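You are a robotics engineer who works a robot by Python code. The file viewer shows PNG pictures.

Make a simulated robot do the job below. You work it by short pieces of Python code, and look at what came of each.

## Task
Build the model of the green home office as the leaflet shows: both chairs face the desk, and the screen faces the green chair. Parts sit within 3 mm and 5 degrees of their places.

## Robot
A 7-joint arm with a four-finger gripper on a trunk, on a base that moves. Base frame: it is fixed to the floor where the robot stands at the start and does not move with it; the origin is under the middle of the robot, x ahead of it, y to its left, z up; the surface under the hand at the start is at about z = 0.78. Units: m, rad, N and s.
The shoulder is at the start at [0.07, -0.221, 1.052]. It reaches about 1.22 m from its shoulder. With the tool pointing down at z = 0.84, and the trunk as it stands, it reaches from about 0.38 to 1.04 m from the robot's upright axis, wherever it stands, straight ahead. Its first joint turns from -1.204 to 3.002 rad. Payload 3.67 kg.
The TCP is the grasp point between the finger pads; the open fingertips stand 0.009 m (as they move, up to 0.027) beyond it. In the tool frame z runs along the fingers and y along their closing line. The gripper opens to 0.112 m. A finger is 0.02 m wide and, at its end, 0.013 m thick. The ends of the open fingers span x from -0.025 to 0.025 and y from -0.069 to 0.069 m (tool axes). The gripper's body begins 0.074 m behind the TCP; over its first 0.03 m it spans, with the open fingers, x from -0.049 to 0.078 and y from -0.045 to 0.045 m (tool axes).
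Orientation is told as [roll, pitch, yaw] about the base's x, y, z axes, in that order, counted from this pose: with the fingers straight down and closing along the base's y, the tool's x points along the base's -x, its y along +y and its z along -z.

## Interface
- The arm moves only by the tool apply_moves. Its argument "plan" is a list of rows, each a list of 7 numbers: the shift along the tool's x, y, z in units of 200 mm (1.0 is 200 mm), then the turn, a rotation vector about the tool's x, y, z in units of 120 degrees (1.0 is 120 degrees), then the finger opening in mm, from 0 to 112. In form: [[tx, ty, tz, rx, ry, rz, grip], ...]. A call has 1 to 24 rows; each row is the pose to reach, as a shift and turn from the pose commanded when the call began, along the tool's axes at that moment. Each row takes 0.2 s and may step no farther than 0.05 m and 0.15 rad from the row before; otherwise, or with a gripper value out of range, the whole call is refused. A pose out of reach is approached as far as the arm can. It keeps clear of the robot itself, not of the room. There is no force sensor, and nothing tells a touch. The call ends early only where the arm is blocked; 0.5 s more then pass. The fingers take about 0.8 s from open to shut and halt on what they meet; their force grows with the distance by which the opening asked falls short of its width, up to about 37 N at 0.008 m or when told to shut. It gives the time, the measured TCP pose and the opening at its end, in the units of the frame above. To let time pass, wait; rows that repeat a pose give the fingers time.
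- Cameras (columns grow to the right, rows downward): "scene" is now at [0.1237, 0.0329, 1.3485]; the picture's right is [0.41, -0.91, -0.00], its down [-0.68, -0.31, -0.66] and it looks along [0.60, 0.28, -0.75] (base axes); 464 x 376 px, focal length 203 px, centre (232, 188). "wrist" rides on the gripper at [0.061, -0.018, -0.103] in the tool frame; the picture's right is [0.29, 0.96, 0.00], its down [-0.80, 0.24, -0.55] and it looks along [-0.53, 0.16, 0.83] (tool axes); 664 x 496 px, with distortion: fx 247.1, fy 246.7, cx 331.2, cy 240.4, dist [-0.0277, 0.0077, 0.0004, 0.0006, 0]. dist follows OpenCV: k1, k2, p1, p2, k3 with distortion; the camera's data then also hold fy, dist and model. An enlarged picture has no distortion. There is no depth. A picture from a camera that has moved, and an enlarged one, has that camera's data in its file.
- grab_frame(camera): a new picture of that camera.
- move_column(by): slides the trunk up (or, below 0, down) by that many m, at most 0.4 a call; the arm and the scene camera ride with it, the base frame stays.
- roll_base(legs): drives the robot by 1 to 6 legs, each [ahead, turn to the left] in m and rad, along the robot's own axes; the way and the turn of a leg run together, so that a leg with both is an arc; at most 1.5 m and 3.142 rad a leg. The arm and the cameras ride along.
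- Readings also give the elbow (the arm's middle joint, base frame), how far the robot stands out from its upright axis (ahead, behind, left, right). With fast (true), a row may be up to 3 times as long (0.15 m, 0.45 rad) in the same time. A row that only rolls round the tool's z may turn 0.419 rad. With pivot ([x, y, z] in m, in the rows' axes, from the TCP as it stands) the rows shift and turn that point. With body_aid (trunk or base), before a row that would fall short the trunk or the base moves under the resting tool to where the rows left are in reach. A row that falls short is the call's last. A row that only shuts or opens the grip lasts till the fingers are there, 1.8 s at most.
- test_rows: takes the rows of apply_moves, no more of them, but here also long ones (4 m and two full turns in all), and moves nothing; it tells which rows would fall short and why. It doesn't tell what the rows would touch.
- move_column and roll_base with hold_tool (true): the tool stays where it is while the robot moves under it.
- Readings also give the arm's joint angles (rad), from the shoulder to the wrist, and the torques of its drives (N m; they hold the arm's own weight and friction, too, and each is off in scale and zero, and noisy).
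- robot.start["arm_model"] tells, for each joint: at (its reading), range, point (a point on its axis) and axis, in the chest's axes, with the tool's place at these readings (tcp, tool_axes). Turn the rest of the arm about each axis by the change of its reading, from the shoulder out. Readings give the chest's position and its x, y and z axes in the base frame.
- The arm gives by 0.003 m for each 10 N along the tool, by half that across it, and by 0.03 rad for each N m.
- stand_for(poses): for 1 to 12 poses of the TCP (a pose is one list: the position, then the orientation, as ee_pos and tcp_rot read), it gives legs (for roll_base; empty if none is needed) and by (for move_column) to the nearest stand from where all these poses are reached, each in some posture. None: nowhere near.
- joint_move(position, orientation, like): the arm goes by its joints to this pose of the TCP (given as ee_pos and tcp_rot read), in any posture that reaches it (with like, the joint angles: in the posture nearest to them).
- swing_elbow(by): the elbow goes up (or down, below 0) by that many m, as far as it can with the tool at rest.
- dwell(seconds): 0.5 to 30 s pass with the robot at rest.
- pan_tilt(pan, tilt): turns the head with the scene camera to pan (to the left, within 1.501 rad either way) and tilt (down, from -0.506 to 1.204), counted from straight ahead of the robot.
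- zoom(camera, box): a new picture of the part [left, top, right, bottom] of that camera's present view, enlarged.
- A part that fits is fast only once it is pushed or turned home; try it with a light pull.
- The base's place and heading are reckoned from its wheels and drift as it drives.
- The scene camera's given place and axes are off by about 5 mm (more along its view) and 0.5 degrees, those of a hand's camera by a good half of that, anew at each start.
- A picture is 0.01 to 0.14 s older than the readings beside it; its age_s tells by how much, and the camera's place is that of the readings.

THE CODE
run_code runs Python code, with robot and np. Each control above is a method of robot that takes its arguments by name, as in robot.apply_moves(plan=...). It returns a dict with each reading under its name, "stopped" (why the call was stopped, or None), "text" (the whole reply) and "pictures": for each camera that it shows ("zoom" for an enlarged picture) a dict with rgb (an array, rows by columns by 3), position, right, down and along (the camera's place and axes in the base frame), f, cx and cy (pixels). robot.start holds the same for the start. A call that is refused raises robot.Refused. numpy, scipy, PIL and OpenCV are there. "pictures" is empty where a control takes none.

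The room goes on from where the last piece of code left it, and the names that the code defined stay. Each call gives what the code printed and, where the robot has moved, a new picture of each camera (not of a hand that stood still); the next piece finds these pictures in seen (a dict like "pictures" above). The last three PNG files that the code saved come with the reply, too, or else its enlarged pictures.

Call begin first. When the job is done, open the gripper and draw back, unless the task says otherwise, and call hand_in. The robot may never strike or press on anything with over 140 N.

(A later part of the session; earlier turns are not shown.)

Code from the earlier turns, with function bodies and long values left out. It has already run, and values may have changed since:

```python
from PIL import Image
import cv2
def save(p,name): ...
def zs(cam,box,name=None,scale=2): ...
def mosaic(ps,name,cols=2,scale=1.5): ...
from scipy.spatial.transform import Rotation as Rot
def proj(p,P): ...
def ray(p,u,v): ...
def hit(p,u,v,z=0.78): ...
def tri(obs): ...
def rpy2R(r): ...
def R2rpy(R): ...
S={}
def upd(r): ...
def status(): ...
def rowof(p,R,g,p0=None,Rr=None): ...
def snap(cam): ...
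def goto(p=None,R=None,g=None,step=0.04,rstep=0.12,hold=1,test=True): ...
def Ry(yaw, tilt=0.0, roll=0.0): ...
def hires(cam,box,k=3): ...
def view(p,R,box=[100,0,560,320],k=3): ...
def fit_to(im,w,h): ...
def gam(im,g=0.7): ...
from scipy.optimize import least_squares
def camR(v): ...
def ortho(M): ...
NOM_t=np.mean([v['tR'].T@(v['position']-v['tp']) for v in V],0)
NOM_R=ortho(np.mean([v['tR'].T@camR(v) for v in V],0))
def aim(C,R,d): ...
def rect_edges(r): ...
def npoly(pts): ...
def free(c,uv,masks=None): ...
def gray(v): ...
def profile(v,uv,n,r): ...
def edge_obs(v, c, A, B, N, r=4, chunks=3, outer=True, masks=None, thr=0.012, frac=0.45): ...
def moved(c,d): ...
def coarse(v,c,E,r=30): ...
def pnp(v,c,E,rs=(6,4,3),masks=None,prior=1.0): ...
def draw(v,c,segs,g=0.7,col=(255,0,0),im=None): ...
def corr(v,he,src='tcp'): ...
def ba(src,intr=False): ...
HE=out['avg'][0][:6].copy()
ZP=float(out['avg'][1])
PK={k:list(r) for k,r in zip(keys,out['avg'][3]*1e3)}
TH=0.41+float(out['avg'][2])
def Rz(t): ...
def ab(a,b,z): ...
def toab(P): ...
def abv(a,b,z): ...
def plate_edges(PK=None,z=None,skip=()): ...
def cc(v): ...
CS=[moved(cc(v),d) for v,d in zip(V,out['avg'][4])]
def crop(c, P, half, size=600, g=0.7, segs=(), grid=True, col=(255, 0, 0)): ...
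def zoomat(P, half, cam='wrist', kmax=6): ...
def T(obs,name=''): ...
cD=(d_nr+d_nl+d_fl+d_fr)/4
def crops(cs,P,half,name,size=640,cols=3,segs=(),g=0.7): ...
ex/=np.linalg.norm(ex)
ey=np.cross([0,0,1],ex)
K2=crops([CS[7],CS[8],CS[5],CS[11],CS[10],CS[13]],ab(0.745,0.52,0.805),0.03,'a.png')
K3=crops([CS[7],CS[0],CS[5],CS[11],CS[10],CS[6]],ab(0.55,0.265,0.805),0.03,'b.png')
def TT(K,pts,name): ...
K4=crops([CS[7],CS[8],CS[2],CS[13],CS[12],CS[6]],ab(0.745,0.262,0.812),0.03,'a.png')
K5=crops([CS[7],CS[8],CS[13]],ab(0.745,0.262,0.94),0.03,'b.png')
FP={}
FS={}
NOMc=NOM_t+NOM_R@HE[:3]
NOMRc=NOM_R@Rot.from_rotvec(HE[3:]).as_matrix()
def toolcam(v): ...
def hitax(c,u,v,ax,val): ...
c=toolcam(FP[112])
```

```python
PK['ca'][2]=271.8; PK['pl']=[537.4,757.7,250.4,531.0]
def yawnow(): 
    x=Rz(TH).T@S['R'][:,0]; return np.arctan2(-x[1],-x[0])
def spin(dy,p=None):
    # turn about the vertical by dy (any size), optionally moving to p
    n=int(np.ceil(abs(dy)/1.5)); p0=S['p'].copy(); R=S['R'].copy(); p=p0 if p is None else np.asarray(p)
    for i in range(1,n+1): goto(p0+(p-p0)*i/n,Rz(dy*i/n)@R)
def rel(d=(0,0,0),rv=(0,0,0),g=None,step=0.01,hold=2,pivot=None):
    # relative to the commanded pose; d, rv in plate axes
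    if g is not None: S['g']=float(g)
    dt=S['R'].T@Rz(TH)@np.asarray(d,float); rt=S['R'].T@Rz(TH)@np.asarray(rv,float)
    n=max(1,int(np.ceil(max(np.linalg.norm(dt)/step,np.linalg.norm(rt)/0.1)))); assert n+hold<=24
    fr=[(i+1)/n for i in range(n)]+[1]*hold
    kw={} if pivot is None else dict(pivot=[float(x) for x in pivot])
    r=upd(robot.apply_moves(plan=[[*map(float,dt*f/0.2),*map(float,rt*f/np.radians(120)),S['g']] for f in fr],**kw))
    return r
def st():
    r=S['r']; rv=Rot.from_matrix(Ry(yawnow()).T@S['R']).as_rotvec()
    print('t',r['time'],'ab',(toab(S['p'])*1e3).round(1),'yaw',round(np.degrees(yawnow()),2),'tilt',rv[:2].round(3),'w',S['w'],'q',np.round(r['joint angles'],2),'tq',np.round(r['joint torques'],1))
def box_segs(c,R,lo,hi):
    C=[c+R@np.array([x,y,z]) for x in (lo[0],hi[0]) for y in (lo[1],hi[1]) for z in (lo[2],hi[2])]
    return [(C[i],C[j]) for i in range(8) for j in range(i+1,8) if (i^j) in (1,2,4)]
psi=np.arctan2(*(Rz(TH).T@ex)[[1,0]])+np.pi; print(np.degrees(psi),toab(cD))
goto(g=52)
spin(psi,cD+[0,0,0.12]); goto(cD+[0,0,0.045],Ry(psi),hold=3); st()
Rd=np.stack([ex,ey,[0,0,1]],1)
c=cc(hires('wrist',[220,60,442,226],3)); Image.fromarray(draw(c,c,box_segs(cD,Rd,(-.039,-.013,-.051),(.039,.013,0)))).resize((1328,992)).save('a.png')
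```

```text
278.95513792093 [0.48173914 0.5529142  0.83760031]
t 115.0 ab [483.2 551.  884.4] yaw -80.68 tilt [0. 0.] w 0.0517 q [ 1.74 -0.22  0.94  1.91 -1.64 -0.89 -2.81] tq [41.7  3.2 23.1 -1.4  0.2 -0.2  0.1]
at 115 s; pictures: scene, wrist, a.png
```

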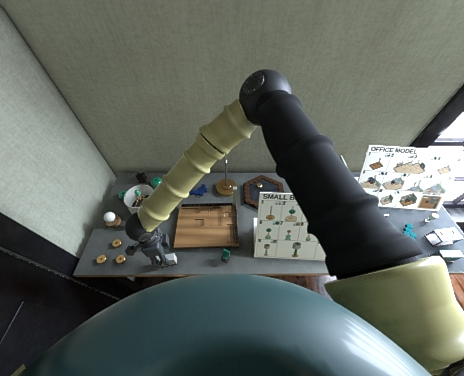

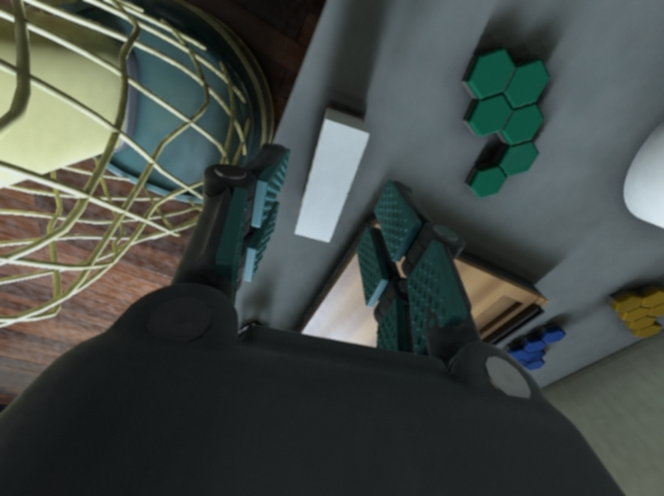

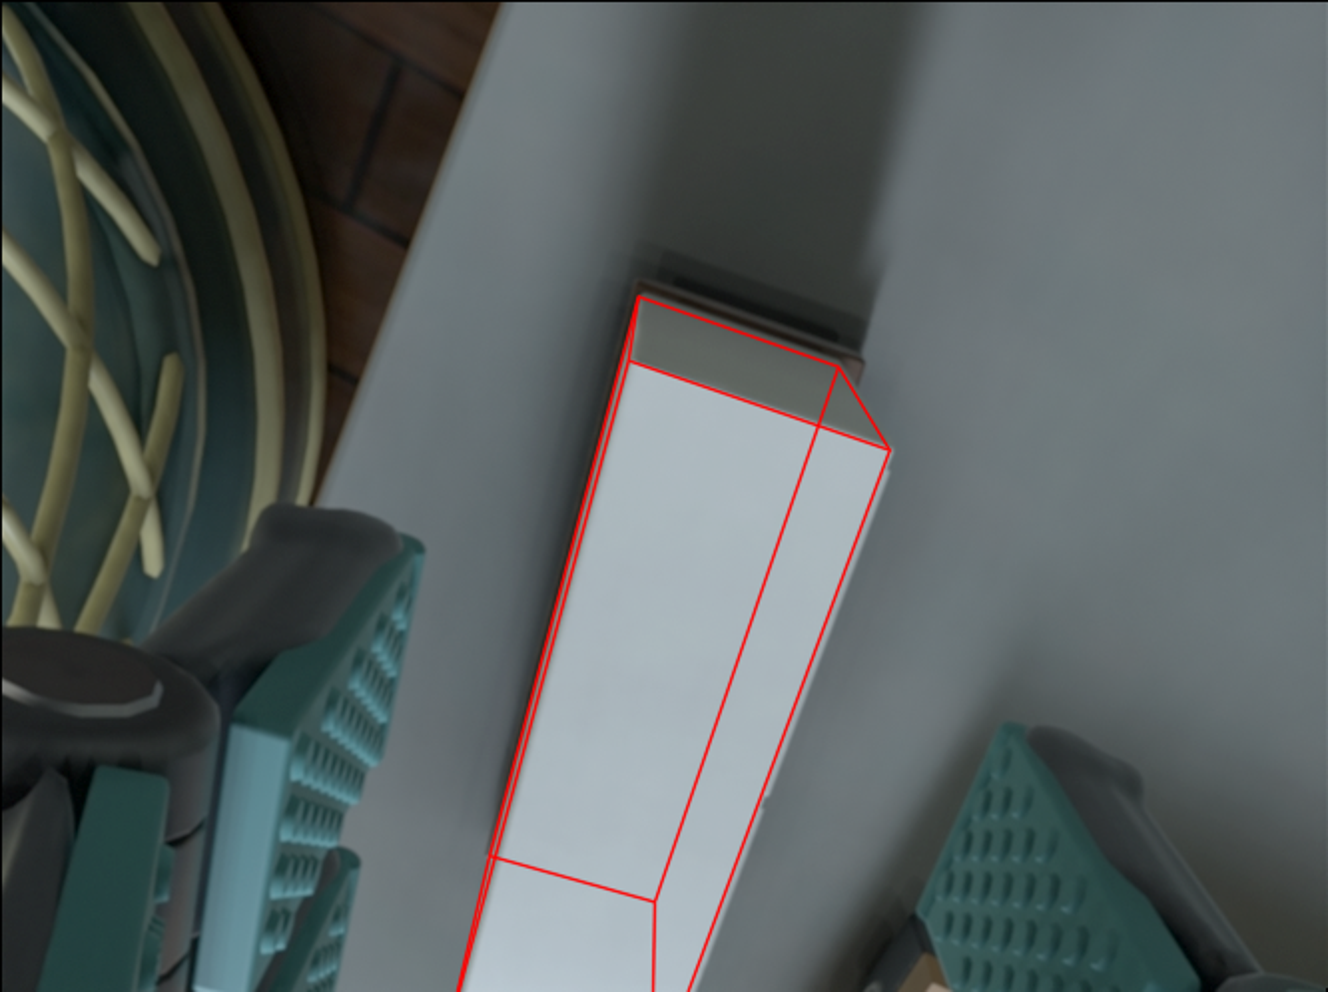

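```python
for u,v_ in [(636,289),(863,362)]: print((Rd.T@(hit(c,u/2,v_/2,0.786)-cD)*1e3).round(1))
def est():
    # best estimate of the tool pose from the TCP reading and the camera's reading
    s=snap('wrist'); Rc=ortho(camR(s))@NOM_R.T; pc=s['position']-Rc@NOM_t
    return (pc+S['p'])/2,ortho(Rc+S['R'])
def fine(p,R,n=2,tol=0.0006,step=0.01):
    for i in range(n):
        pe,Re=est(); d=Rz(TH).T@(p-pe); rv=Rz(TH).T@Rot.from_matrix(R@Re.T).as_rotvec()
        if np.linalg.norm(d)<tol and np.linalg.norm(rv)<0.004: break
        r=rel(d,rv,step=step)
        if r['stopped']: break
    pe,Re=est(); print('fine err mm',(Rz(TH).T@(pe-p)*1e3).round(1),'rot',(Rz(TH).T@Rot.from_matrix(Re@R.T).as_rotvec()).round(4))
def grip(g,n=3):
    S['g']=float(g); r=upd(robot.apply_moves(plan=[[0,0,0,0,0,0,S['g']]]*n)); return r
fine(cD-ey*0.0005+[0,0,0.004],Ry(psi)); st()
grip(30); grip(15); st()
c=cc(hires('wrist',[220,60,442,226],3)); Image.fromarray(draw(c,c,box_segs(cD,Rd,(-.039,-.013,-.051),(.039,.013,0)))).resize((1328,992)).save('a.png')
```

```text
[ 39.7  13.8 -51.6]
[ 40.4 -15.4 -51.6]
fine err mm [ 0.1 -1.1  0.5] rot [ 0.0005  0.0006 -0.0026]
t 117.2 ab [482.6 551.8 842.1] yaw -81.25 tilt [-0.001 -0.   ] w 0.0517 q [ 1.66 -0.25  0.88  1.85 -1.7  -0.86 -2.79] tq [41.3  0.3 22.2 -1.   0.2 -0.1  0.1]
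t 119.2 ab [482.  552.3 842.4] yaw -81.25 tilt [-0.001 -0.   ] w 0.0258 q [ 1.66 -0.25  0.88  1.85 -1.7  -0.86 -2.78] tq [40.9  0.9 22.  -0.6  0.2  0.   0.1]
at 119 s; pictures: scene, wrist, a.png
```

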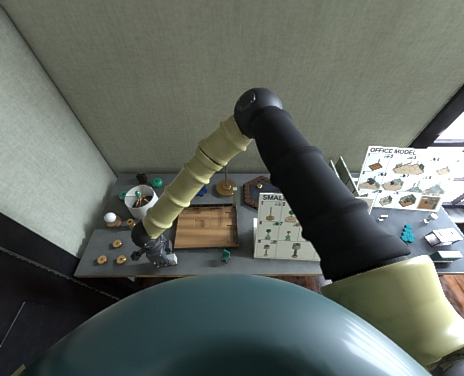

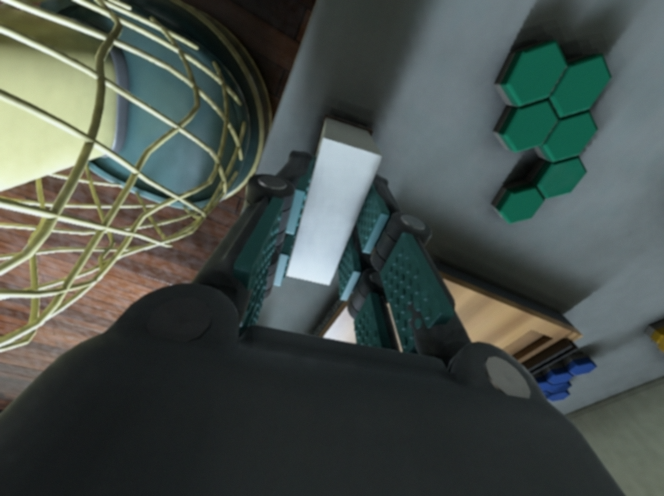

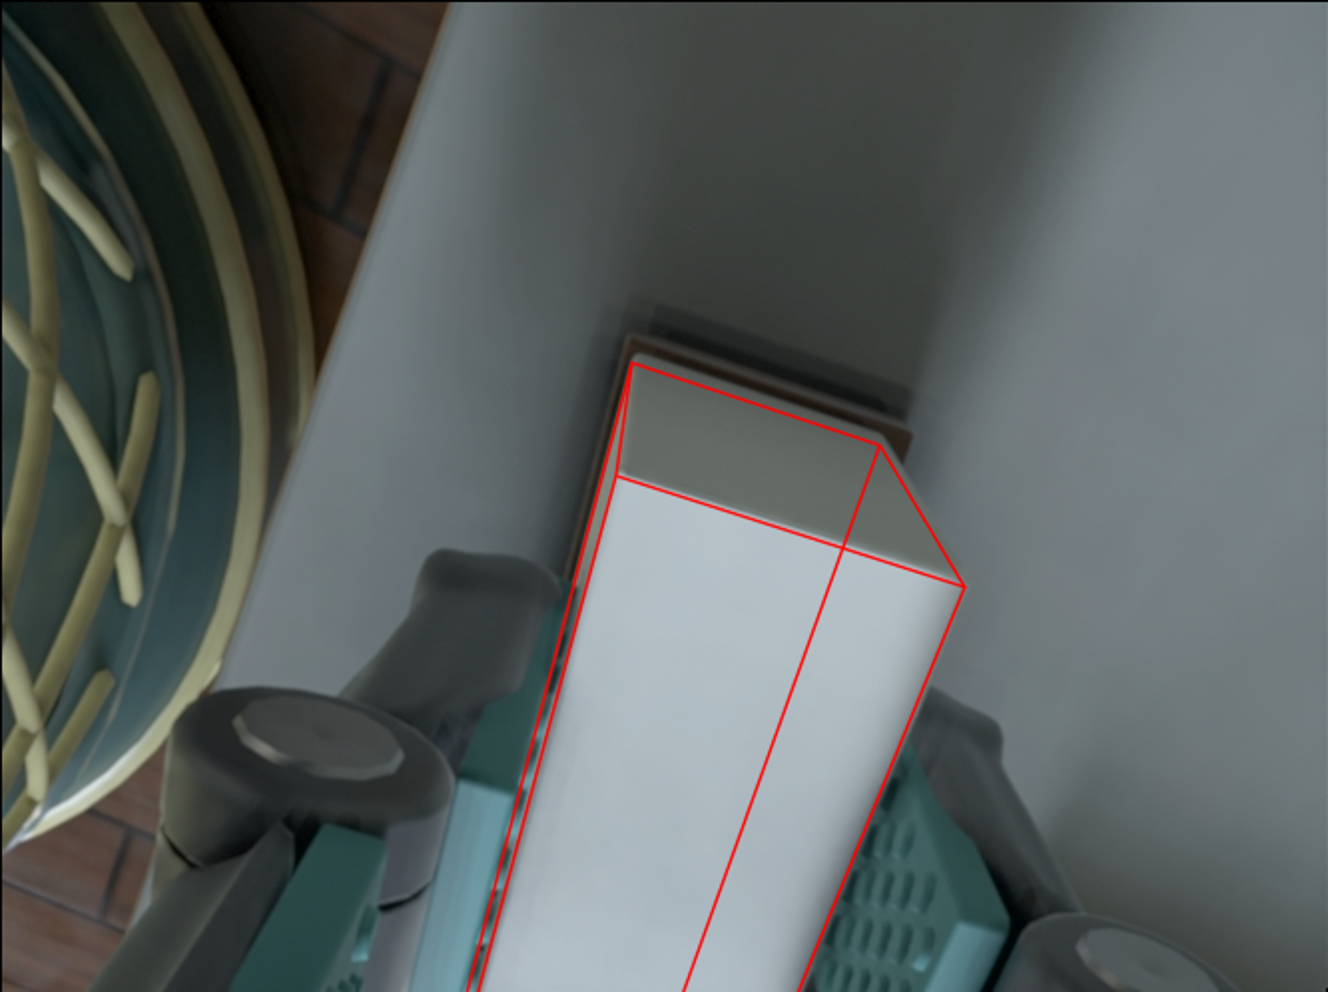

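```python
pe,Re=est(); hold_dz=pe[2]-0.7796; print('tcp above part bottom',hold_dz)
tc=toolcam(c); zt=pe[2]-0.786
pl=[hitax(tc,u/2,v_/2,2,zt) for u,v_ in [(627,335),(912,428)]]; print(np.round(np.array(pl)*1e3,1))
print('body centre in tool',(Re.T@(cD-pe)*1e3).round(1))
rel((0,0,0.03),hold=0); goto(S['p']+[0,0,0.08]); 
def pkc(k): r=PK[k]; return np.array([(r[0]+r[1])/2e3,(r[2]+r[3])/2e3])
spin(np.pi/2-psi,ab(*pkc('dr'),0.95)); st()
goto(ab(*pkc('dr'),ZP+hold_dz+0.015),Ry(np.pi/2),step=0.02,hold=3); st()
c=cc(hires('wrist',[170,20,500,260],3)); Image.fromarray(draw(c,c,[(e[2],e[3]) for e in plate_edges()])).save('a.png')
```

```text
tcp above part bottom 0.0626820343765947
[[ 41.3 -14.1  56.3]
 [ 41.6  15.5  56.3]]
body centre in tool [0.2 0.3 4.7]
t 128.8 ab [723.  477.  948.5] yaw 89.66 tilt [0.    0.006] w 0.0258 q [ 1.85 -0.05  0.86  1.63 -1.25 -0.86 -0.15] tq [50.1  4.3 21.7 -4.9  0.  -0.1  0. ]
t 130.3 ab [718.4 477.  882.2] yaw 90.12 tilt [-0.002 -0.004] w 0.0258 q [ 1.76 -0.08  0.8   1.58 -1.31 -0.8  -0.13] tq [50.5  3.  22.  -4.5  0.2 -0.2  0.1]
at 130 s; pictures: scene, wrist, a.png
```

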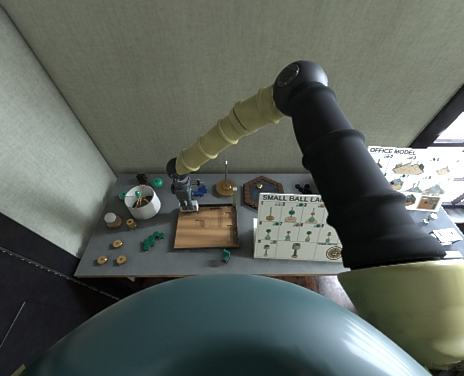

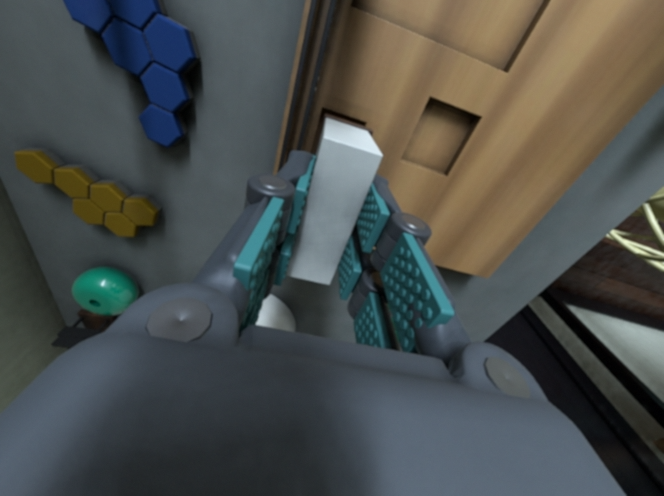

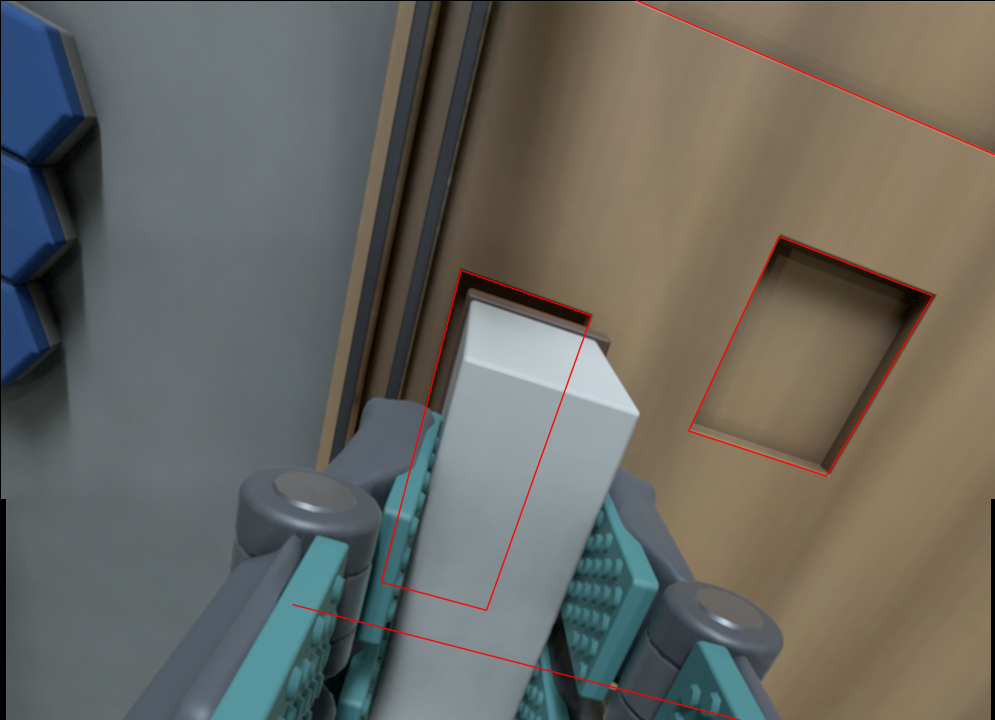

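```python
c=cc(hires('wrist',[260,90,420,300],4)); print(c['rgb'].shape)
Image.fromarray(gam(c['rgb'])).save('a.png')
```

```text
(841, 666, 3)
at 130 s; pictures: a.png
```

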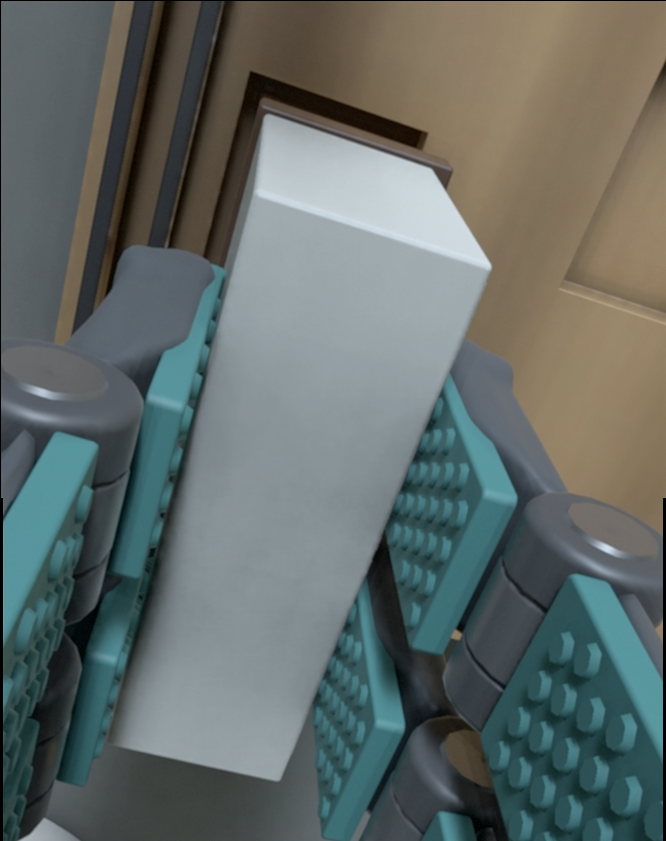

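```python
def pose_fit(c,pts,t0,R0_=np.eye(3),sig_t=(5,5,5),sig_r=(0.05,0.05,0.05),sig=1.0):
    P=np.array([p[0] for p in pts],float)/1e3; U=np.array([p[1] for p in pts],float)
    def f(x): return np.r_[((proj(c,t0+x[:3]+P@(Rot.from_rotvec(x[3:]).as_matrix()@R0_).T)[0]-U)/sig).ravel(),x[:3]*1e3/np.array(sig_t),x[3:]/np.array(sig_r)]
    s=least_squares(f,np.zeros(6),x_scale=0.001); sd=np.sqrt(np.diag(np.linalg.inv(s.jac.T@s.jac)))
    print('t',((t0+s.x[:3])*1e3).round(2),'rv',s.x[3:].round(4),'sd',(sd[:3]*1e3).round(2),sd[3:].round(4),'res',(s.fun[:-6]*sig).round(1))
    return t0+s.x[:3],Rot.from_rotvec(s.x[3:]).as_matrix()@R0_
tc=toolcam(c)
ht,hR=pose_fit(tc,[((39,-13,0),(255,190)),((39,13,0),(491,267)),((-39,13,0),(280,781)),((-39,-13,0),(115,745)),((39,-13,51.6),(265,113)),((39,13,51.6),(433,167))],np.array([0,0,0.0047]))
for uv,z in [((262,103),51.6),((452,166),51.6),((262,97),58),((446,159),58)]:
    q=hitax(tc,*uv,2,ht[2]+z/1e3); print((q*1e3).round(1),(hR.T@(q-ht)*1e3).round(1),(toab(hit(c,*uv,est()[0][2]-ht[2]-z/1e3))*1e3).round(1))
print([ (toab(hit(c,*uv,ZP))*1e3).round(1) for uv in [(250,71),(428,131)]],PK['dr'])
```

```text
t [1.02 0.58 3.75] rv [ 0.001   0.0051 -0.0106] sd [0.07 0.07 0.18] [0.0024 0.002  0.0016] res [-1.2  1.6  1.7 -1.   3.9 -0.5 -4.2 -1.6 -0.5  0.2  0.2  1. ]
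[ 41.3 -13.6  55.3] [ 40.1 -13.7  51.8] [732.4 436.6 827. ]
[41.5 15.7 55.3] [40.  15.6 51.8] [703.2 436.3 827. ]
[ 41.2 -13.7  61.7] [ 40.1 -13.8  58.2] [732.6 436.7 820.6]
[41.3 15.7 61.7] [39.9 15.6 58.2] [703.1 436.5 820.6]
[array([735.3, 435.7, 804.1]), array([704.5, 435.4, 804.1])] [np.float64(704.3996672603364), np.float64(735.0831512342357), np.float64(435.9753877342773), np.float64(516.4183452176115)]
at 130 s; pictures: none, as the robot has not moved
```

```python
def ortho_img(c,o,e1,e2,n1,n2,res=0.0001,g=0.7,grid=0.005):
    # picture of the plane o+u*e1+v*e2; columns: u from n1[0]..n1[1], rows: v from n2[0]..n2[1]
    u=np.arange(n1[0],n1[1],res)+res/2; v=np.arange(n2[0],n2[1],res)+res/2
    P=o+u[None,:,None]*np.asarray(e1)+v[:,None,None]*np.asarray(e2); uv,z=proj(c,P); uv=(uv-0.5).astype(np.float32)
    im=gam(cv2.remap(c['rgb'],uv[...,0],uv[...,1],cv2.INTER_CUBIC),g).copy()
    if grid:
        ov=im.copy()
        for x in np.arange(np.ceil(n1[0]/grid),n1[1]/grid)*grid:
            j=int(round((x-n1[0])/res)); cv2.line(ov,(j,0),(j,im.shape[0]),(255,255,0),1); cv2.putText(im,'%d'%round(x*1e3),(j+2,12),0,0.4,(255,255,0),1); cv2.putText(ov,'%d'%round(x*1e3),(j+2,12),0,0.4,(255,255,0),1)
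        for y in np.arange(np.ceil(n2[0]/grid),n2[1]/grid)*grid:
            i=int(round((y-n2[0])/res)); cv2.line(ov,(0,i),(im.shape[1],i),(255,255,0),1); cv2.putText(im,'%d'%round(y*1e3),(2,i-2),0,0.4,(255,255,0),1); cv2.putText(ov,'%d'%round(y*1e3),(2,i-2),0,0.4,(255,255,0),1)
        im=cv2.addWeighted(im,0.7,ov,0.3,0)
    return im
Image.fromarray(ortho_img(tc,np.array([0,0,0.0042]),[1,0,0],[0,1,0],(-0.045,0.045),(-0.02,0.02),res=0.00006)).save('a.png')
for uv in [(255,190),(491,267),(280,781),(115,745)]: print((hitax(tc,*uv,2,0.0042)*1e3).round(1))
```

```text
[ 39.9 -12.7   4.2]
[39.9 13.2  4.2]
[-38.3  13.5   4.2]
[-38.5 -11.4   4.2]
at 130 s; pictures: a.png
```

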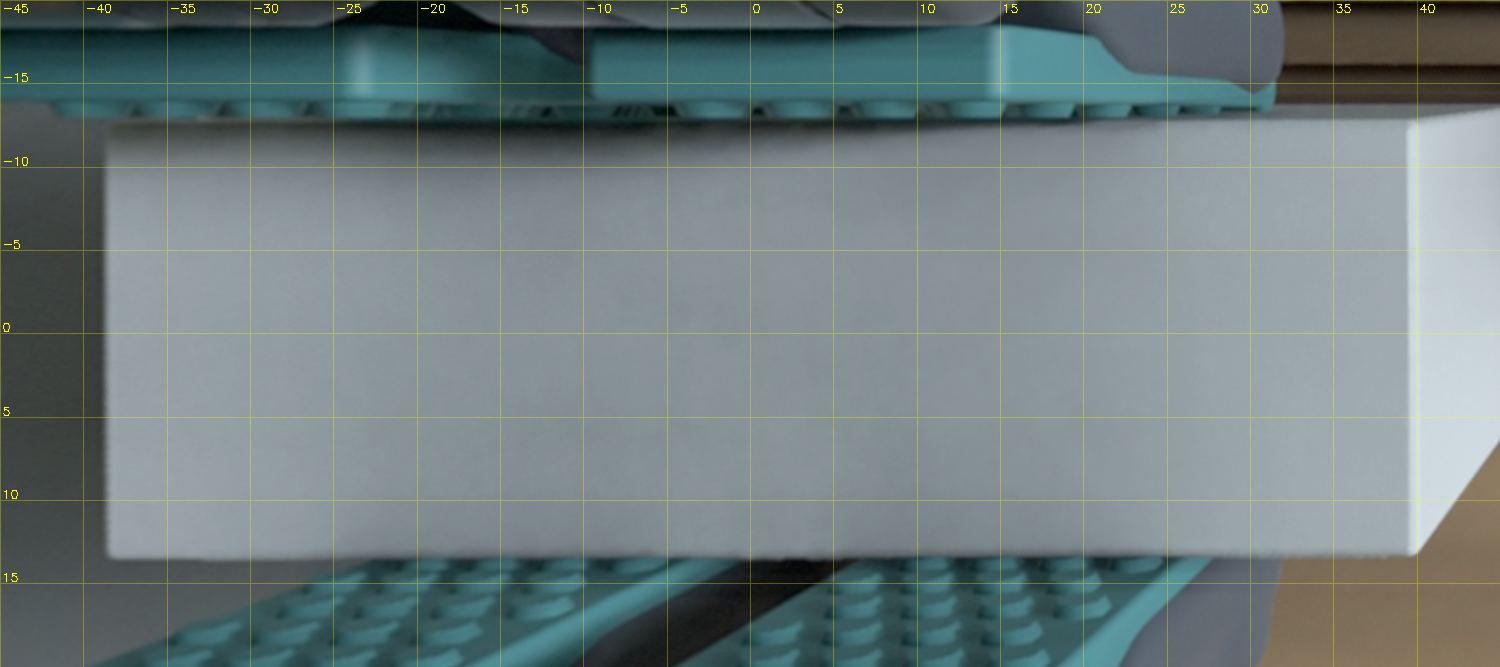

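```python
ZR=0.8128
def rail_edges():
    E=[]; ua=Rz(TH)@[1,0,0]; ub=Rz(TH)@[0,1,0]
    for a,n in [(741.8,-1),(753.7,1)]:
        for b0,b1 in [(275,357),(357,440),(440,521)]: E.append(('pl',9,ab(a/1e3,b0/1e3,ZR),ab(a/1e3,b1/1e3,ZR),ua*n))
    for b,n in [(266.3,1),(254.3,-1)]:
        for a0,a1 in [(548,640),(640,736)]: E.append(('pl',9,ab(a0/1e3,b/1e3,ZR),ab(a1/1e3,b/1e3,ZR),ub*n))
    return E
def look(name='a.png',box=[250,75,416,199],k=4,scale=2):
    c=cc(hires('wrist',box,k)); im=gam(c['rgb']); Image.fromarray(im).resize((im.shape[1]*scale,im.shape[0]*scale),Image.LANCZOS).save(name); return c
rel((0.0021,-0.0003,-0.012),(0,0,-0.004),step=0.005,hold=3); st()
c=look(box=[280,80,391,163],k=6); pe,Re=est(); print(toab(pe))
def compare(c,pk,zpart,name='b.png',mar=0.008,res=0.0001,zp=None,r=None):
    r=np.array(PK[pk] if r is None else r)/1e3; ims=[]
    for z in (ZP if zp is None else zp,zpart):
        ims.append(ortho_img(c,ab(0,0,z),Rz(TH)@[0,1,0],Rz(TH)@[1,0,0],(r[2]-mar,r[3]+mar),(r[0]-mar,r[1]+mar),res))
    Image.fromarray(np.concatenate(ims,0 if ims[0].shape[0]<ims[0].shape[1] else 1)).save(name)
compare(c,'dr',pe[2]-0.056,r=[704,735,436,460],res=0.00006)
```

```text
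t 131.7 ab [720.4 474.5 871. ] yaw 89.72 tilt [-0.002 -0.005] w 0.0258 q [ 1.74 -0.08  0.79  1.56 -1.31 -0.79 -0.13] tq [50.8  2.4 21.1 -3.9  0.2 -0.1  0.2]
[0.7203444  0.47547813 0.87138523]
at 132 s; pictures: scene, wrist, a.png, b.png
```

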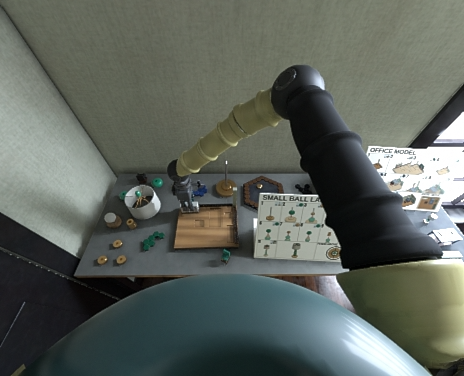

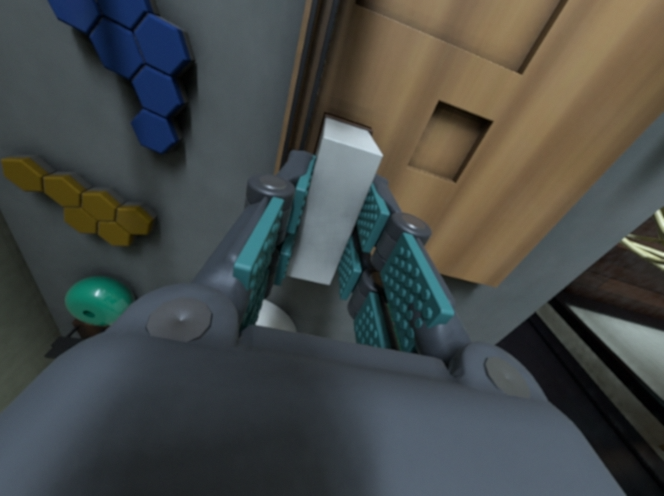

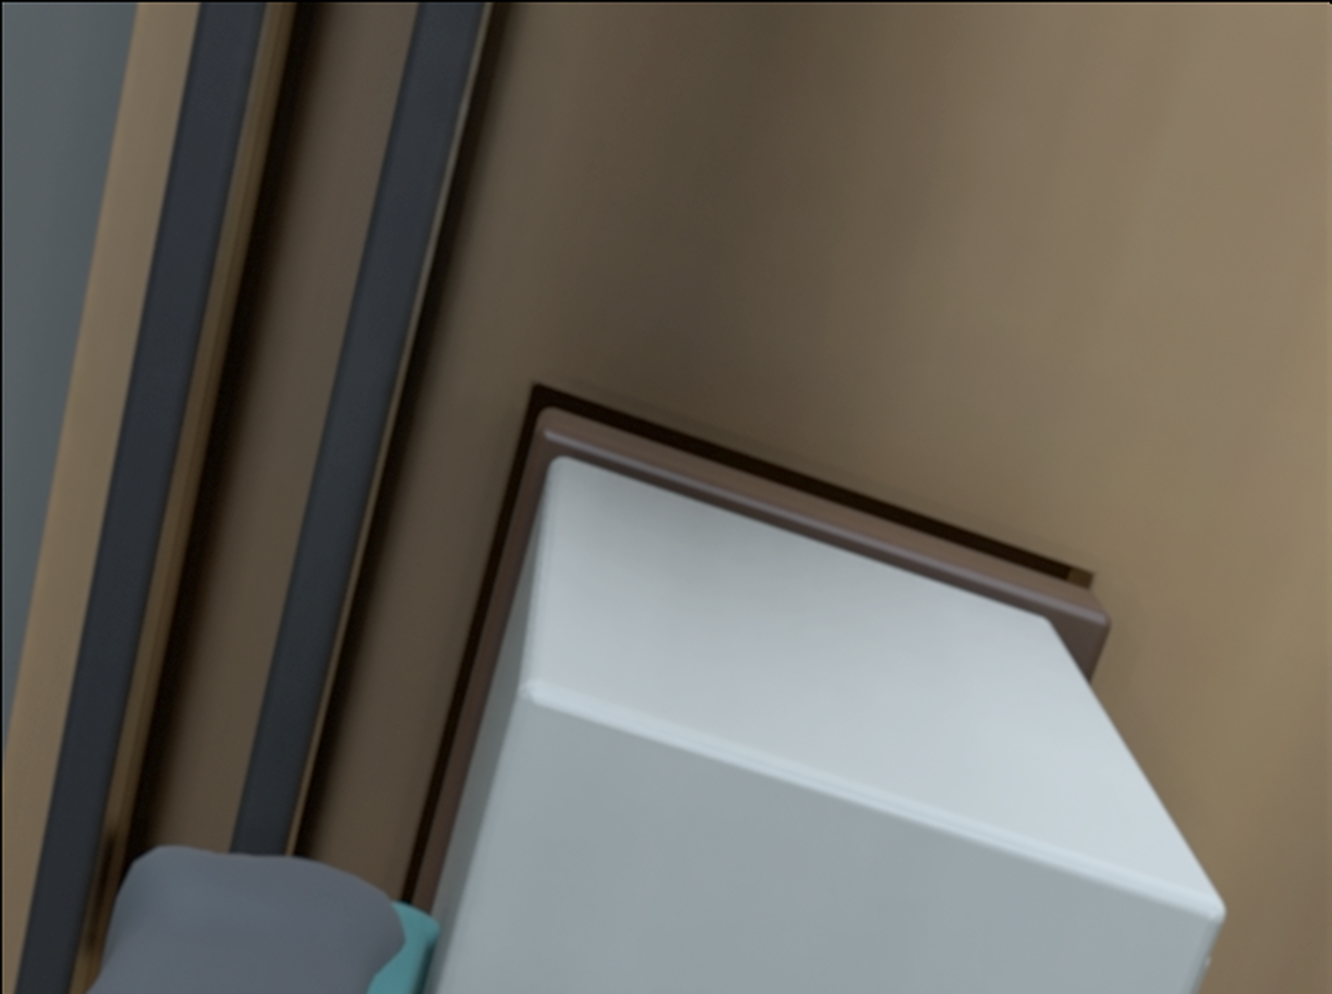

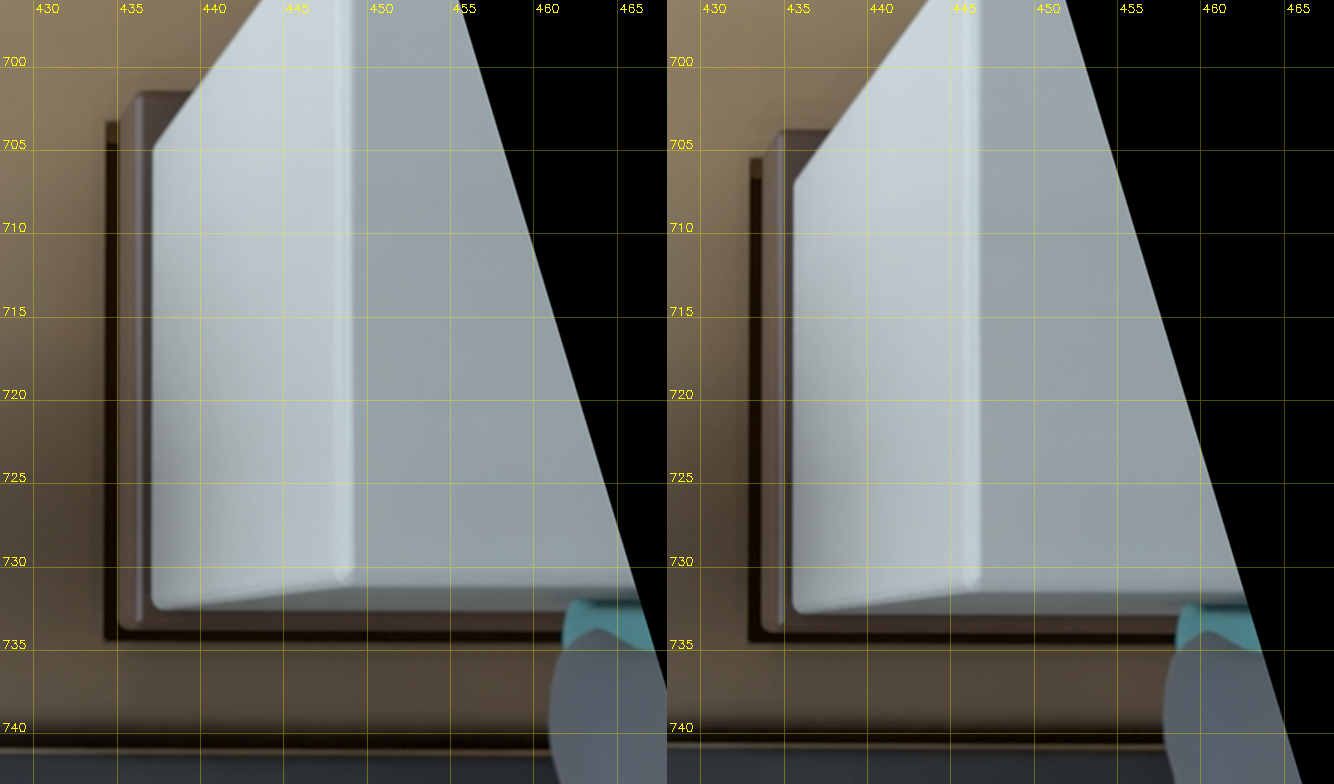

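```python
rel((0,0.0001,-0.007),step=0.002,hold=3); st(); c1=cc(hires('wrist',[280,80,391,163],6)); print(toab(est()[0]))
rel((0,0,-0.004),step=0.002,hold=3); st(); c2=cc(hires('wrist',[280,80,391,163],6)); print(toab(est()[0]))
mosaic([gam(c1['rgb']),gam(c2['rgb'])],'a.png',2,1.4)
```

```text
t 133.1 ab [720.9 476.1 864.1] yaw 89.84 tilt [ 0.001 -0.006] w 0.0258 q [ 1.74 -0.09  0.78  1.56 -1.32 -0.78 -0.13] tq [51.1  2.6 21.  -4.   0.1 -0.2  0.2]
[0.72066849 0.47673617 0.86396684]
t 134.2 ab [719.9 476.5 861.1] yaw 89.84 tilt [ 0.001 -0.004] w 0.0258 q [ 1.73 -0.09  0.78  1.55 -1.32 -0.78 -0.13] tq [50.   1.4 19.5 -3.5  0.  -0.   0.2]
[0.72005091 0.47632171 0.86101764]
at 134 s; pictures: scene, wrist, a.png
```

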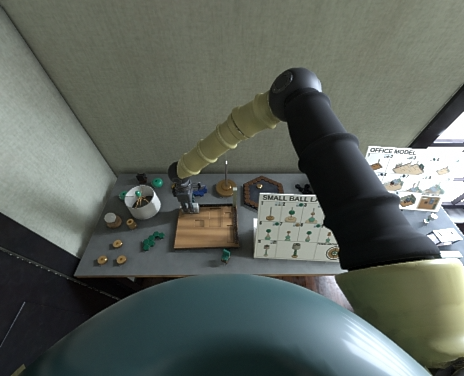

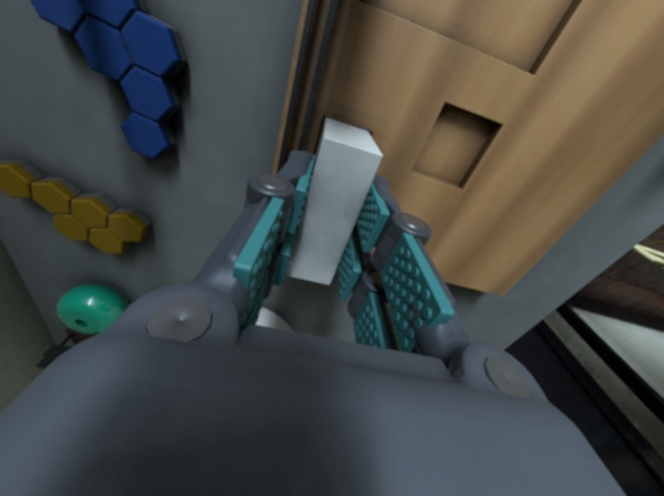

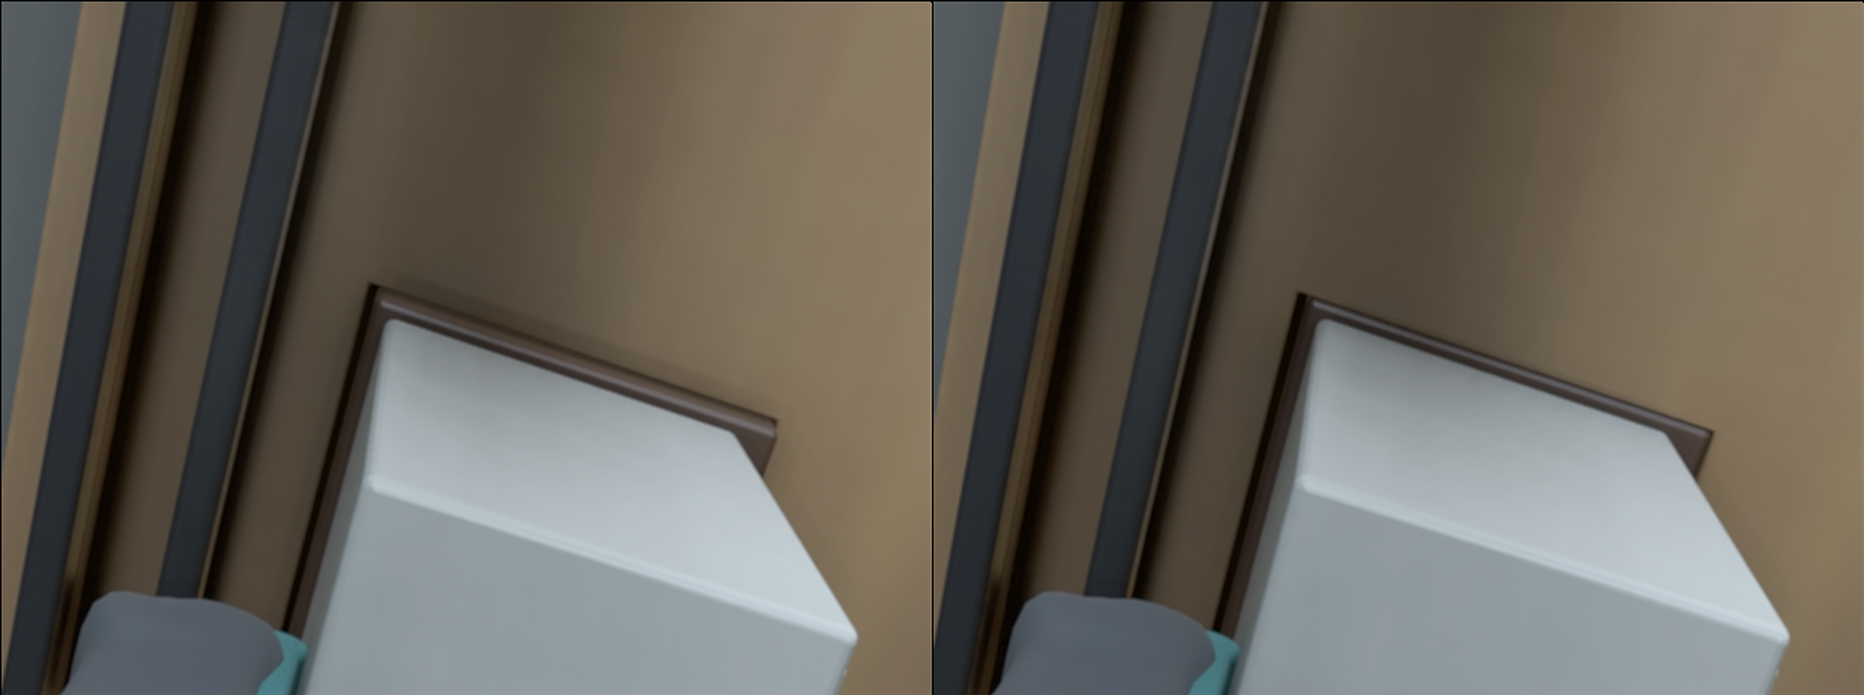

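```python
rel((0,0,-0.002),step=0.002,hold=2); st(); rel((0,0,0.002),step=0.002,hold=1)
grip(45); rel((0,0,0.06),step=0.02,hold=0); goto(S['p']+[0,0,0.06],g=80,hold=3); st()
c=cc(hires('wrist',[220,20,442,260],3))
Rp=Rz(TH); 
Image.fromarray(draw(c,c,box_segs(ab(*pkc('dr'),0.7981),Rp,(-.012,-.039,0.0064),(.014,.039,0.058)))).save('a.png')
K=crops([CS[4],CS[10],CS[11],CS[7],CS[6],CS[2]],ab(0.48,0.30,0.81),0.05,'b.png')
```

```text
t 134.9 ab [719.8 476.7 861. ] yaw 89.95 tilt [ 0.004 -0.001] w 0.0258 q [ 1.74 -0.1   0.78  1.55 -1.32 -0.78 -0.13] tq [47.4  0.5 17.7 -3.1  0.5 -0.2  0.3]
t 138.7 ab [720.4 475.9 977.9] yaw 89.95 tilt [ 0.002 -0.003] w 0.0803 q [ 1.89 -0.03  0.88  1.66 -1.23 -0.88 -0.16] tq [49.   5.  21.7 -5.3  0.2 -0.1  0.1]
at 139 s; pictures: scene, wrist, a.png, b.png
```

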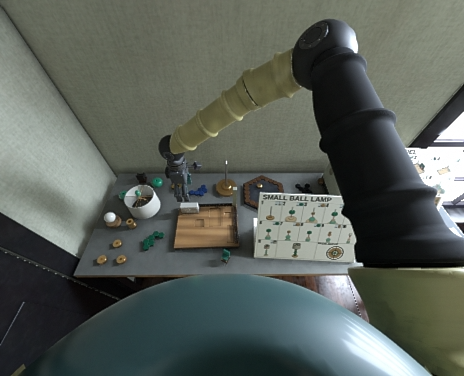

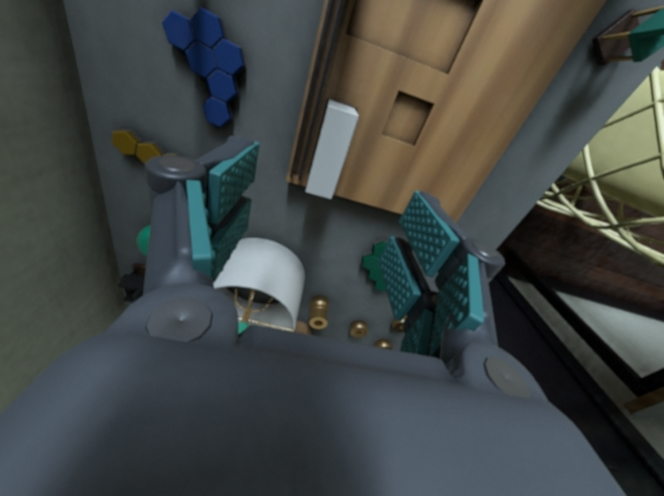

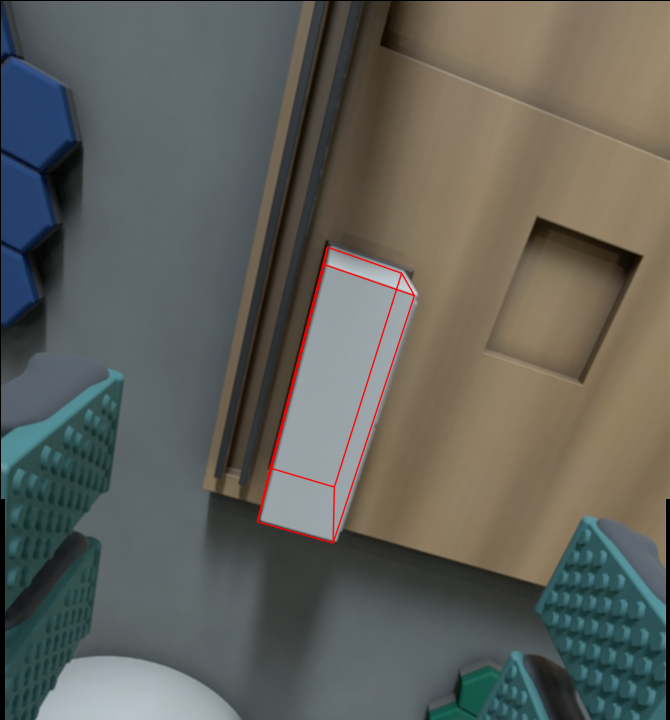

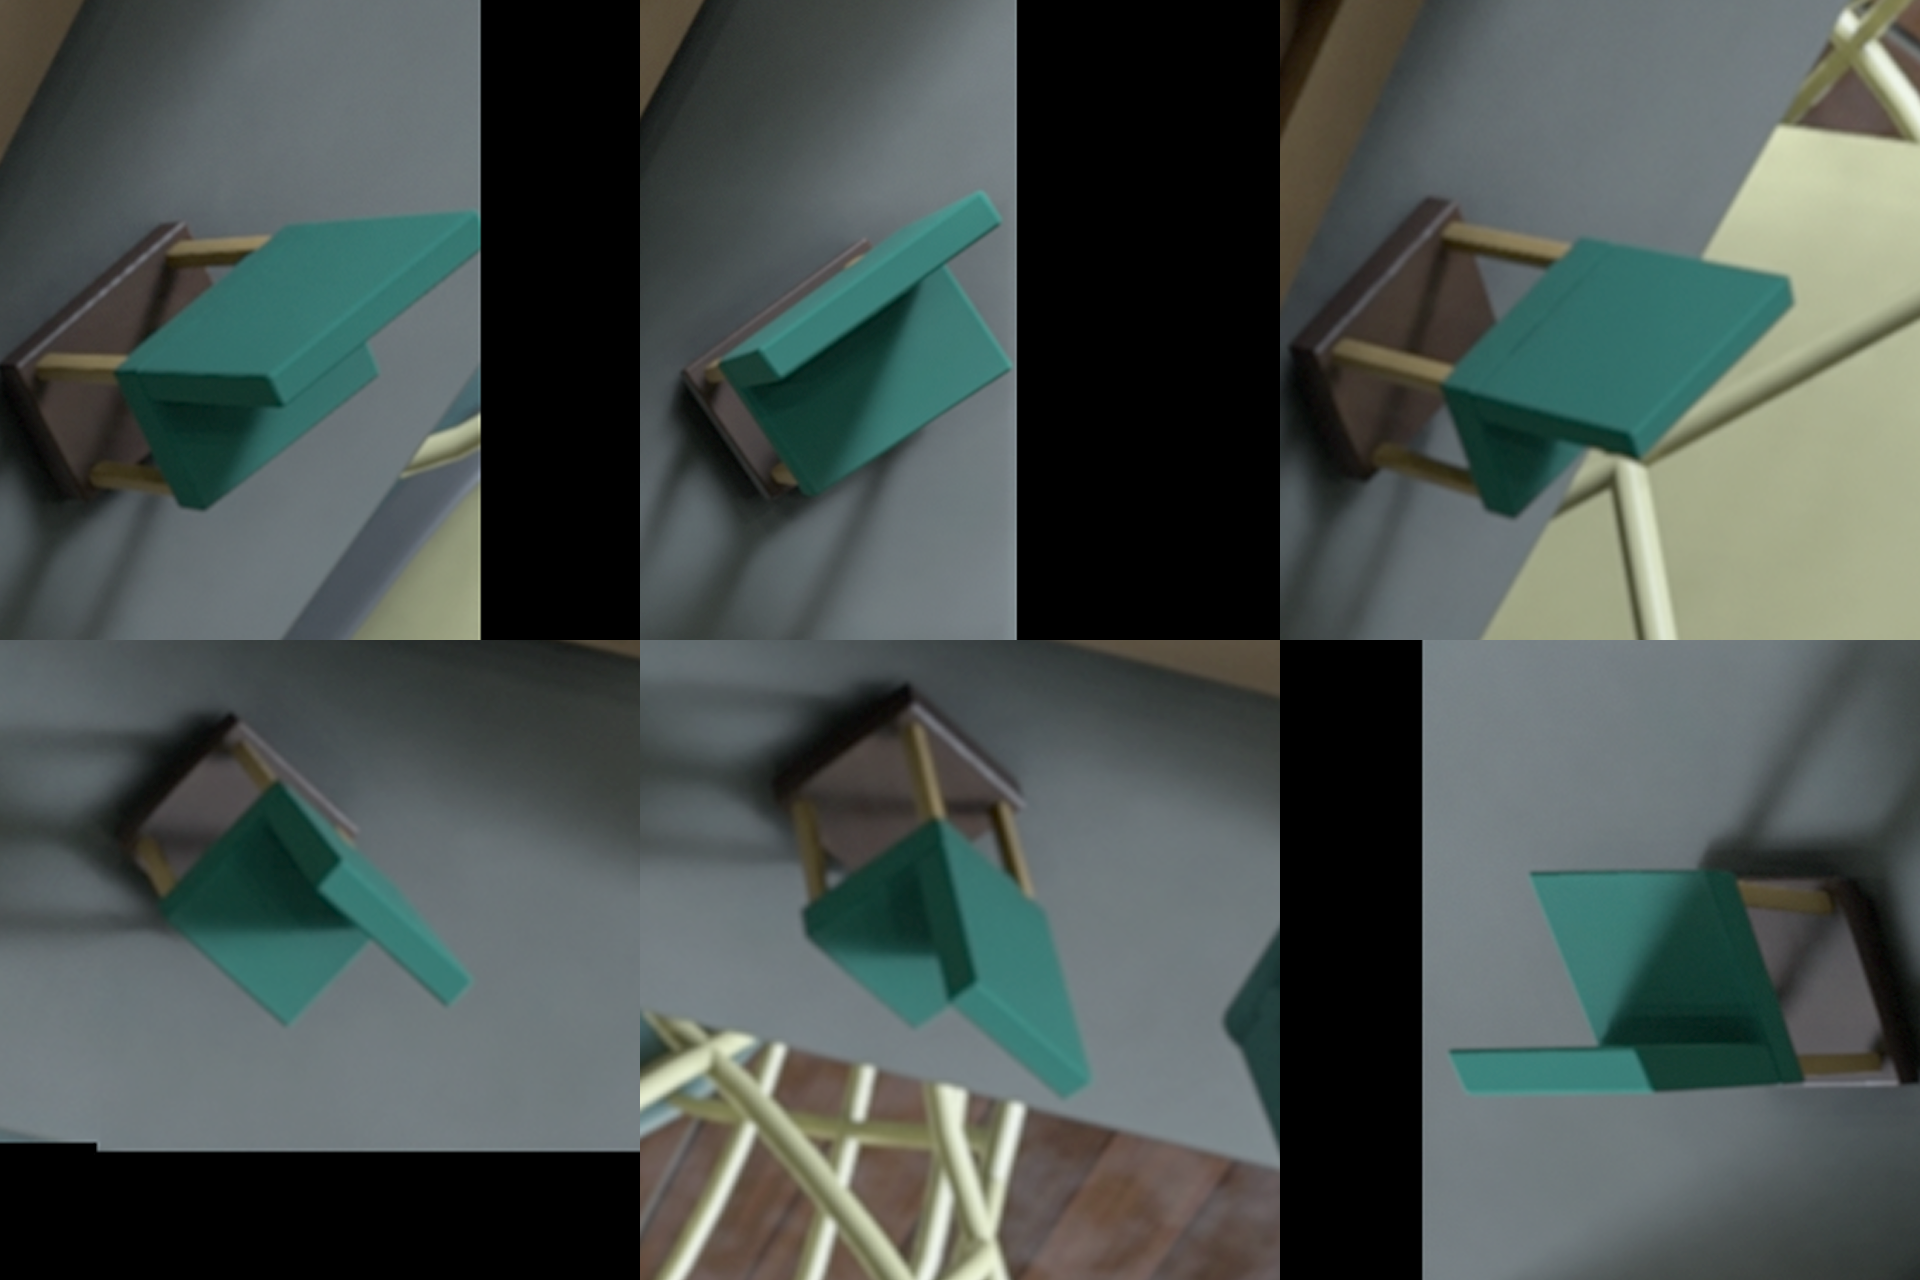

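```python
gA=TT(K,[(268,375),(118,347),(352,431),(340,219),(334,340),(372,452)],'A')
gB=TT(K,[(284,406),(138,379),(361,459),(318,242),(310,362),(356,408)],'B')
gC=TT(K,[(473,209),(343,190),(508,278),(472,343),(452,441),(188,455)],'C')
gD=TT(K,[None,(362,221),(515,301),(450,365),(426,459),(169,410)],'D')
gE=TT(K,[(203,511),(173,496),(234,519),(165,275),(166,292),(423,229)],'E')
gF=TT(K,[(379,374),(372,368),None,(288,386),(275,389),(251,232)],'F')
gpA=TT(K,[(17,370),(49,372),(32,351),(236,82),(272,64)],'pA')
gpC=TT(K,[(183,223),(226,240),(172,202),(360,194),(387,164)],'pC')
gpE=TT(K,[(87,497),(133,497),(88,477),(127,203),(141,160),(556,237)],'pE')
goto(ab(0.66,0.42,1.15),Ry(np.pi/2),g=112); st()
goto(ab(0.6,-0.1,1.17),Ry(0.6)); st()
goto(ab(0.5,-0.55,1.1),Ry(0)); st()
upd(robot.pan_tilt(pan=-0.9,tilt=0.8))
```

```text
A [507.3 315.  847.6] [0.3 0.7 0.2 0.6 0.6 0.4]
B [503.1 317.5 848.1] [0.3 0.2 0.1 0.8 0.3 0.5]
C [494.4 292.  847.7] [0.5 0.5 0.5 0.3 0.3 0.2]
D [490.1 294.2 847.5] [0.5 0.1 0.3 0.3 0.4]
E [484.1 328.  817.4] [0.1 0.3 0.1 0.5 0.3 0.9]
F [471.1 304.8 817.5] [0.2 0.4 0.2 0.4 0.3]
pA [508.  315.7 784.6] [0.2 0.3 0.2 0.3 0.3]
pC [494.7 290.6 785.1] [0.1 0.1 0.7 0.6 0.2]
pE [483.6 328.7 784.8] [0.3 0.3 0.2 0.7 0.2 0.9]
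t 140.3 ab [ 662.   420.  1151.9] yaw 89.89 tilt [0. 0.] w 0.1119 q [ 2.14  0.15  1.    1.92 -1.11 -1.   -0.14] tq [44.8  5.7 22.2 -6.7  0.2 -0.2  0.1]
t 143.8 ab [ 601.2  -99.7 1170.1] yaw 34.37 tilt [ 0.001 -0.001] w 0.1119 q [ 2.7   1.07  0.3   2.22 -1.31 -1.16  0.15] tq [ 26.4 -42.8  22.7  -4.3   0.   -0.1   0.2]
t 148.4 ab [ 497.3 -546.4 1100.1] yaw 0.17 tilt [ 0.006 -0.   ] w 0.1119 q [ 2.52  1.91  0.87  1.75 -1.84 -1.83 -0.13] tq [ 13.3 -59.8  27.3   2.2   0.2  -0.1   0.1]
at 150 s; pictures: scene, wrist
```

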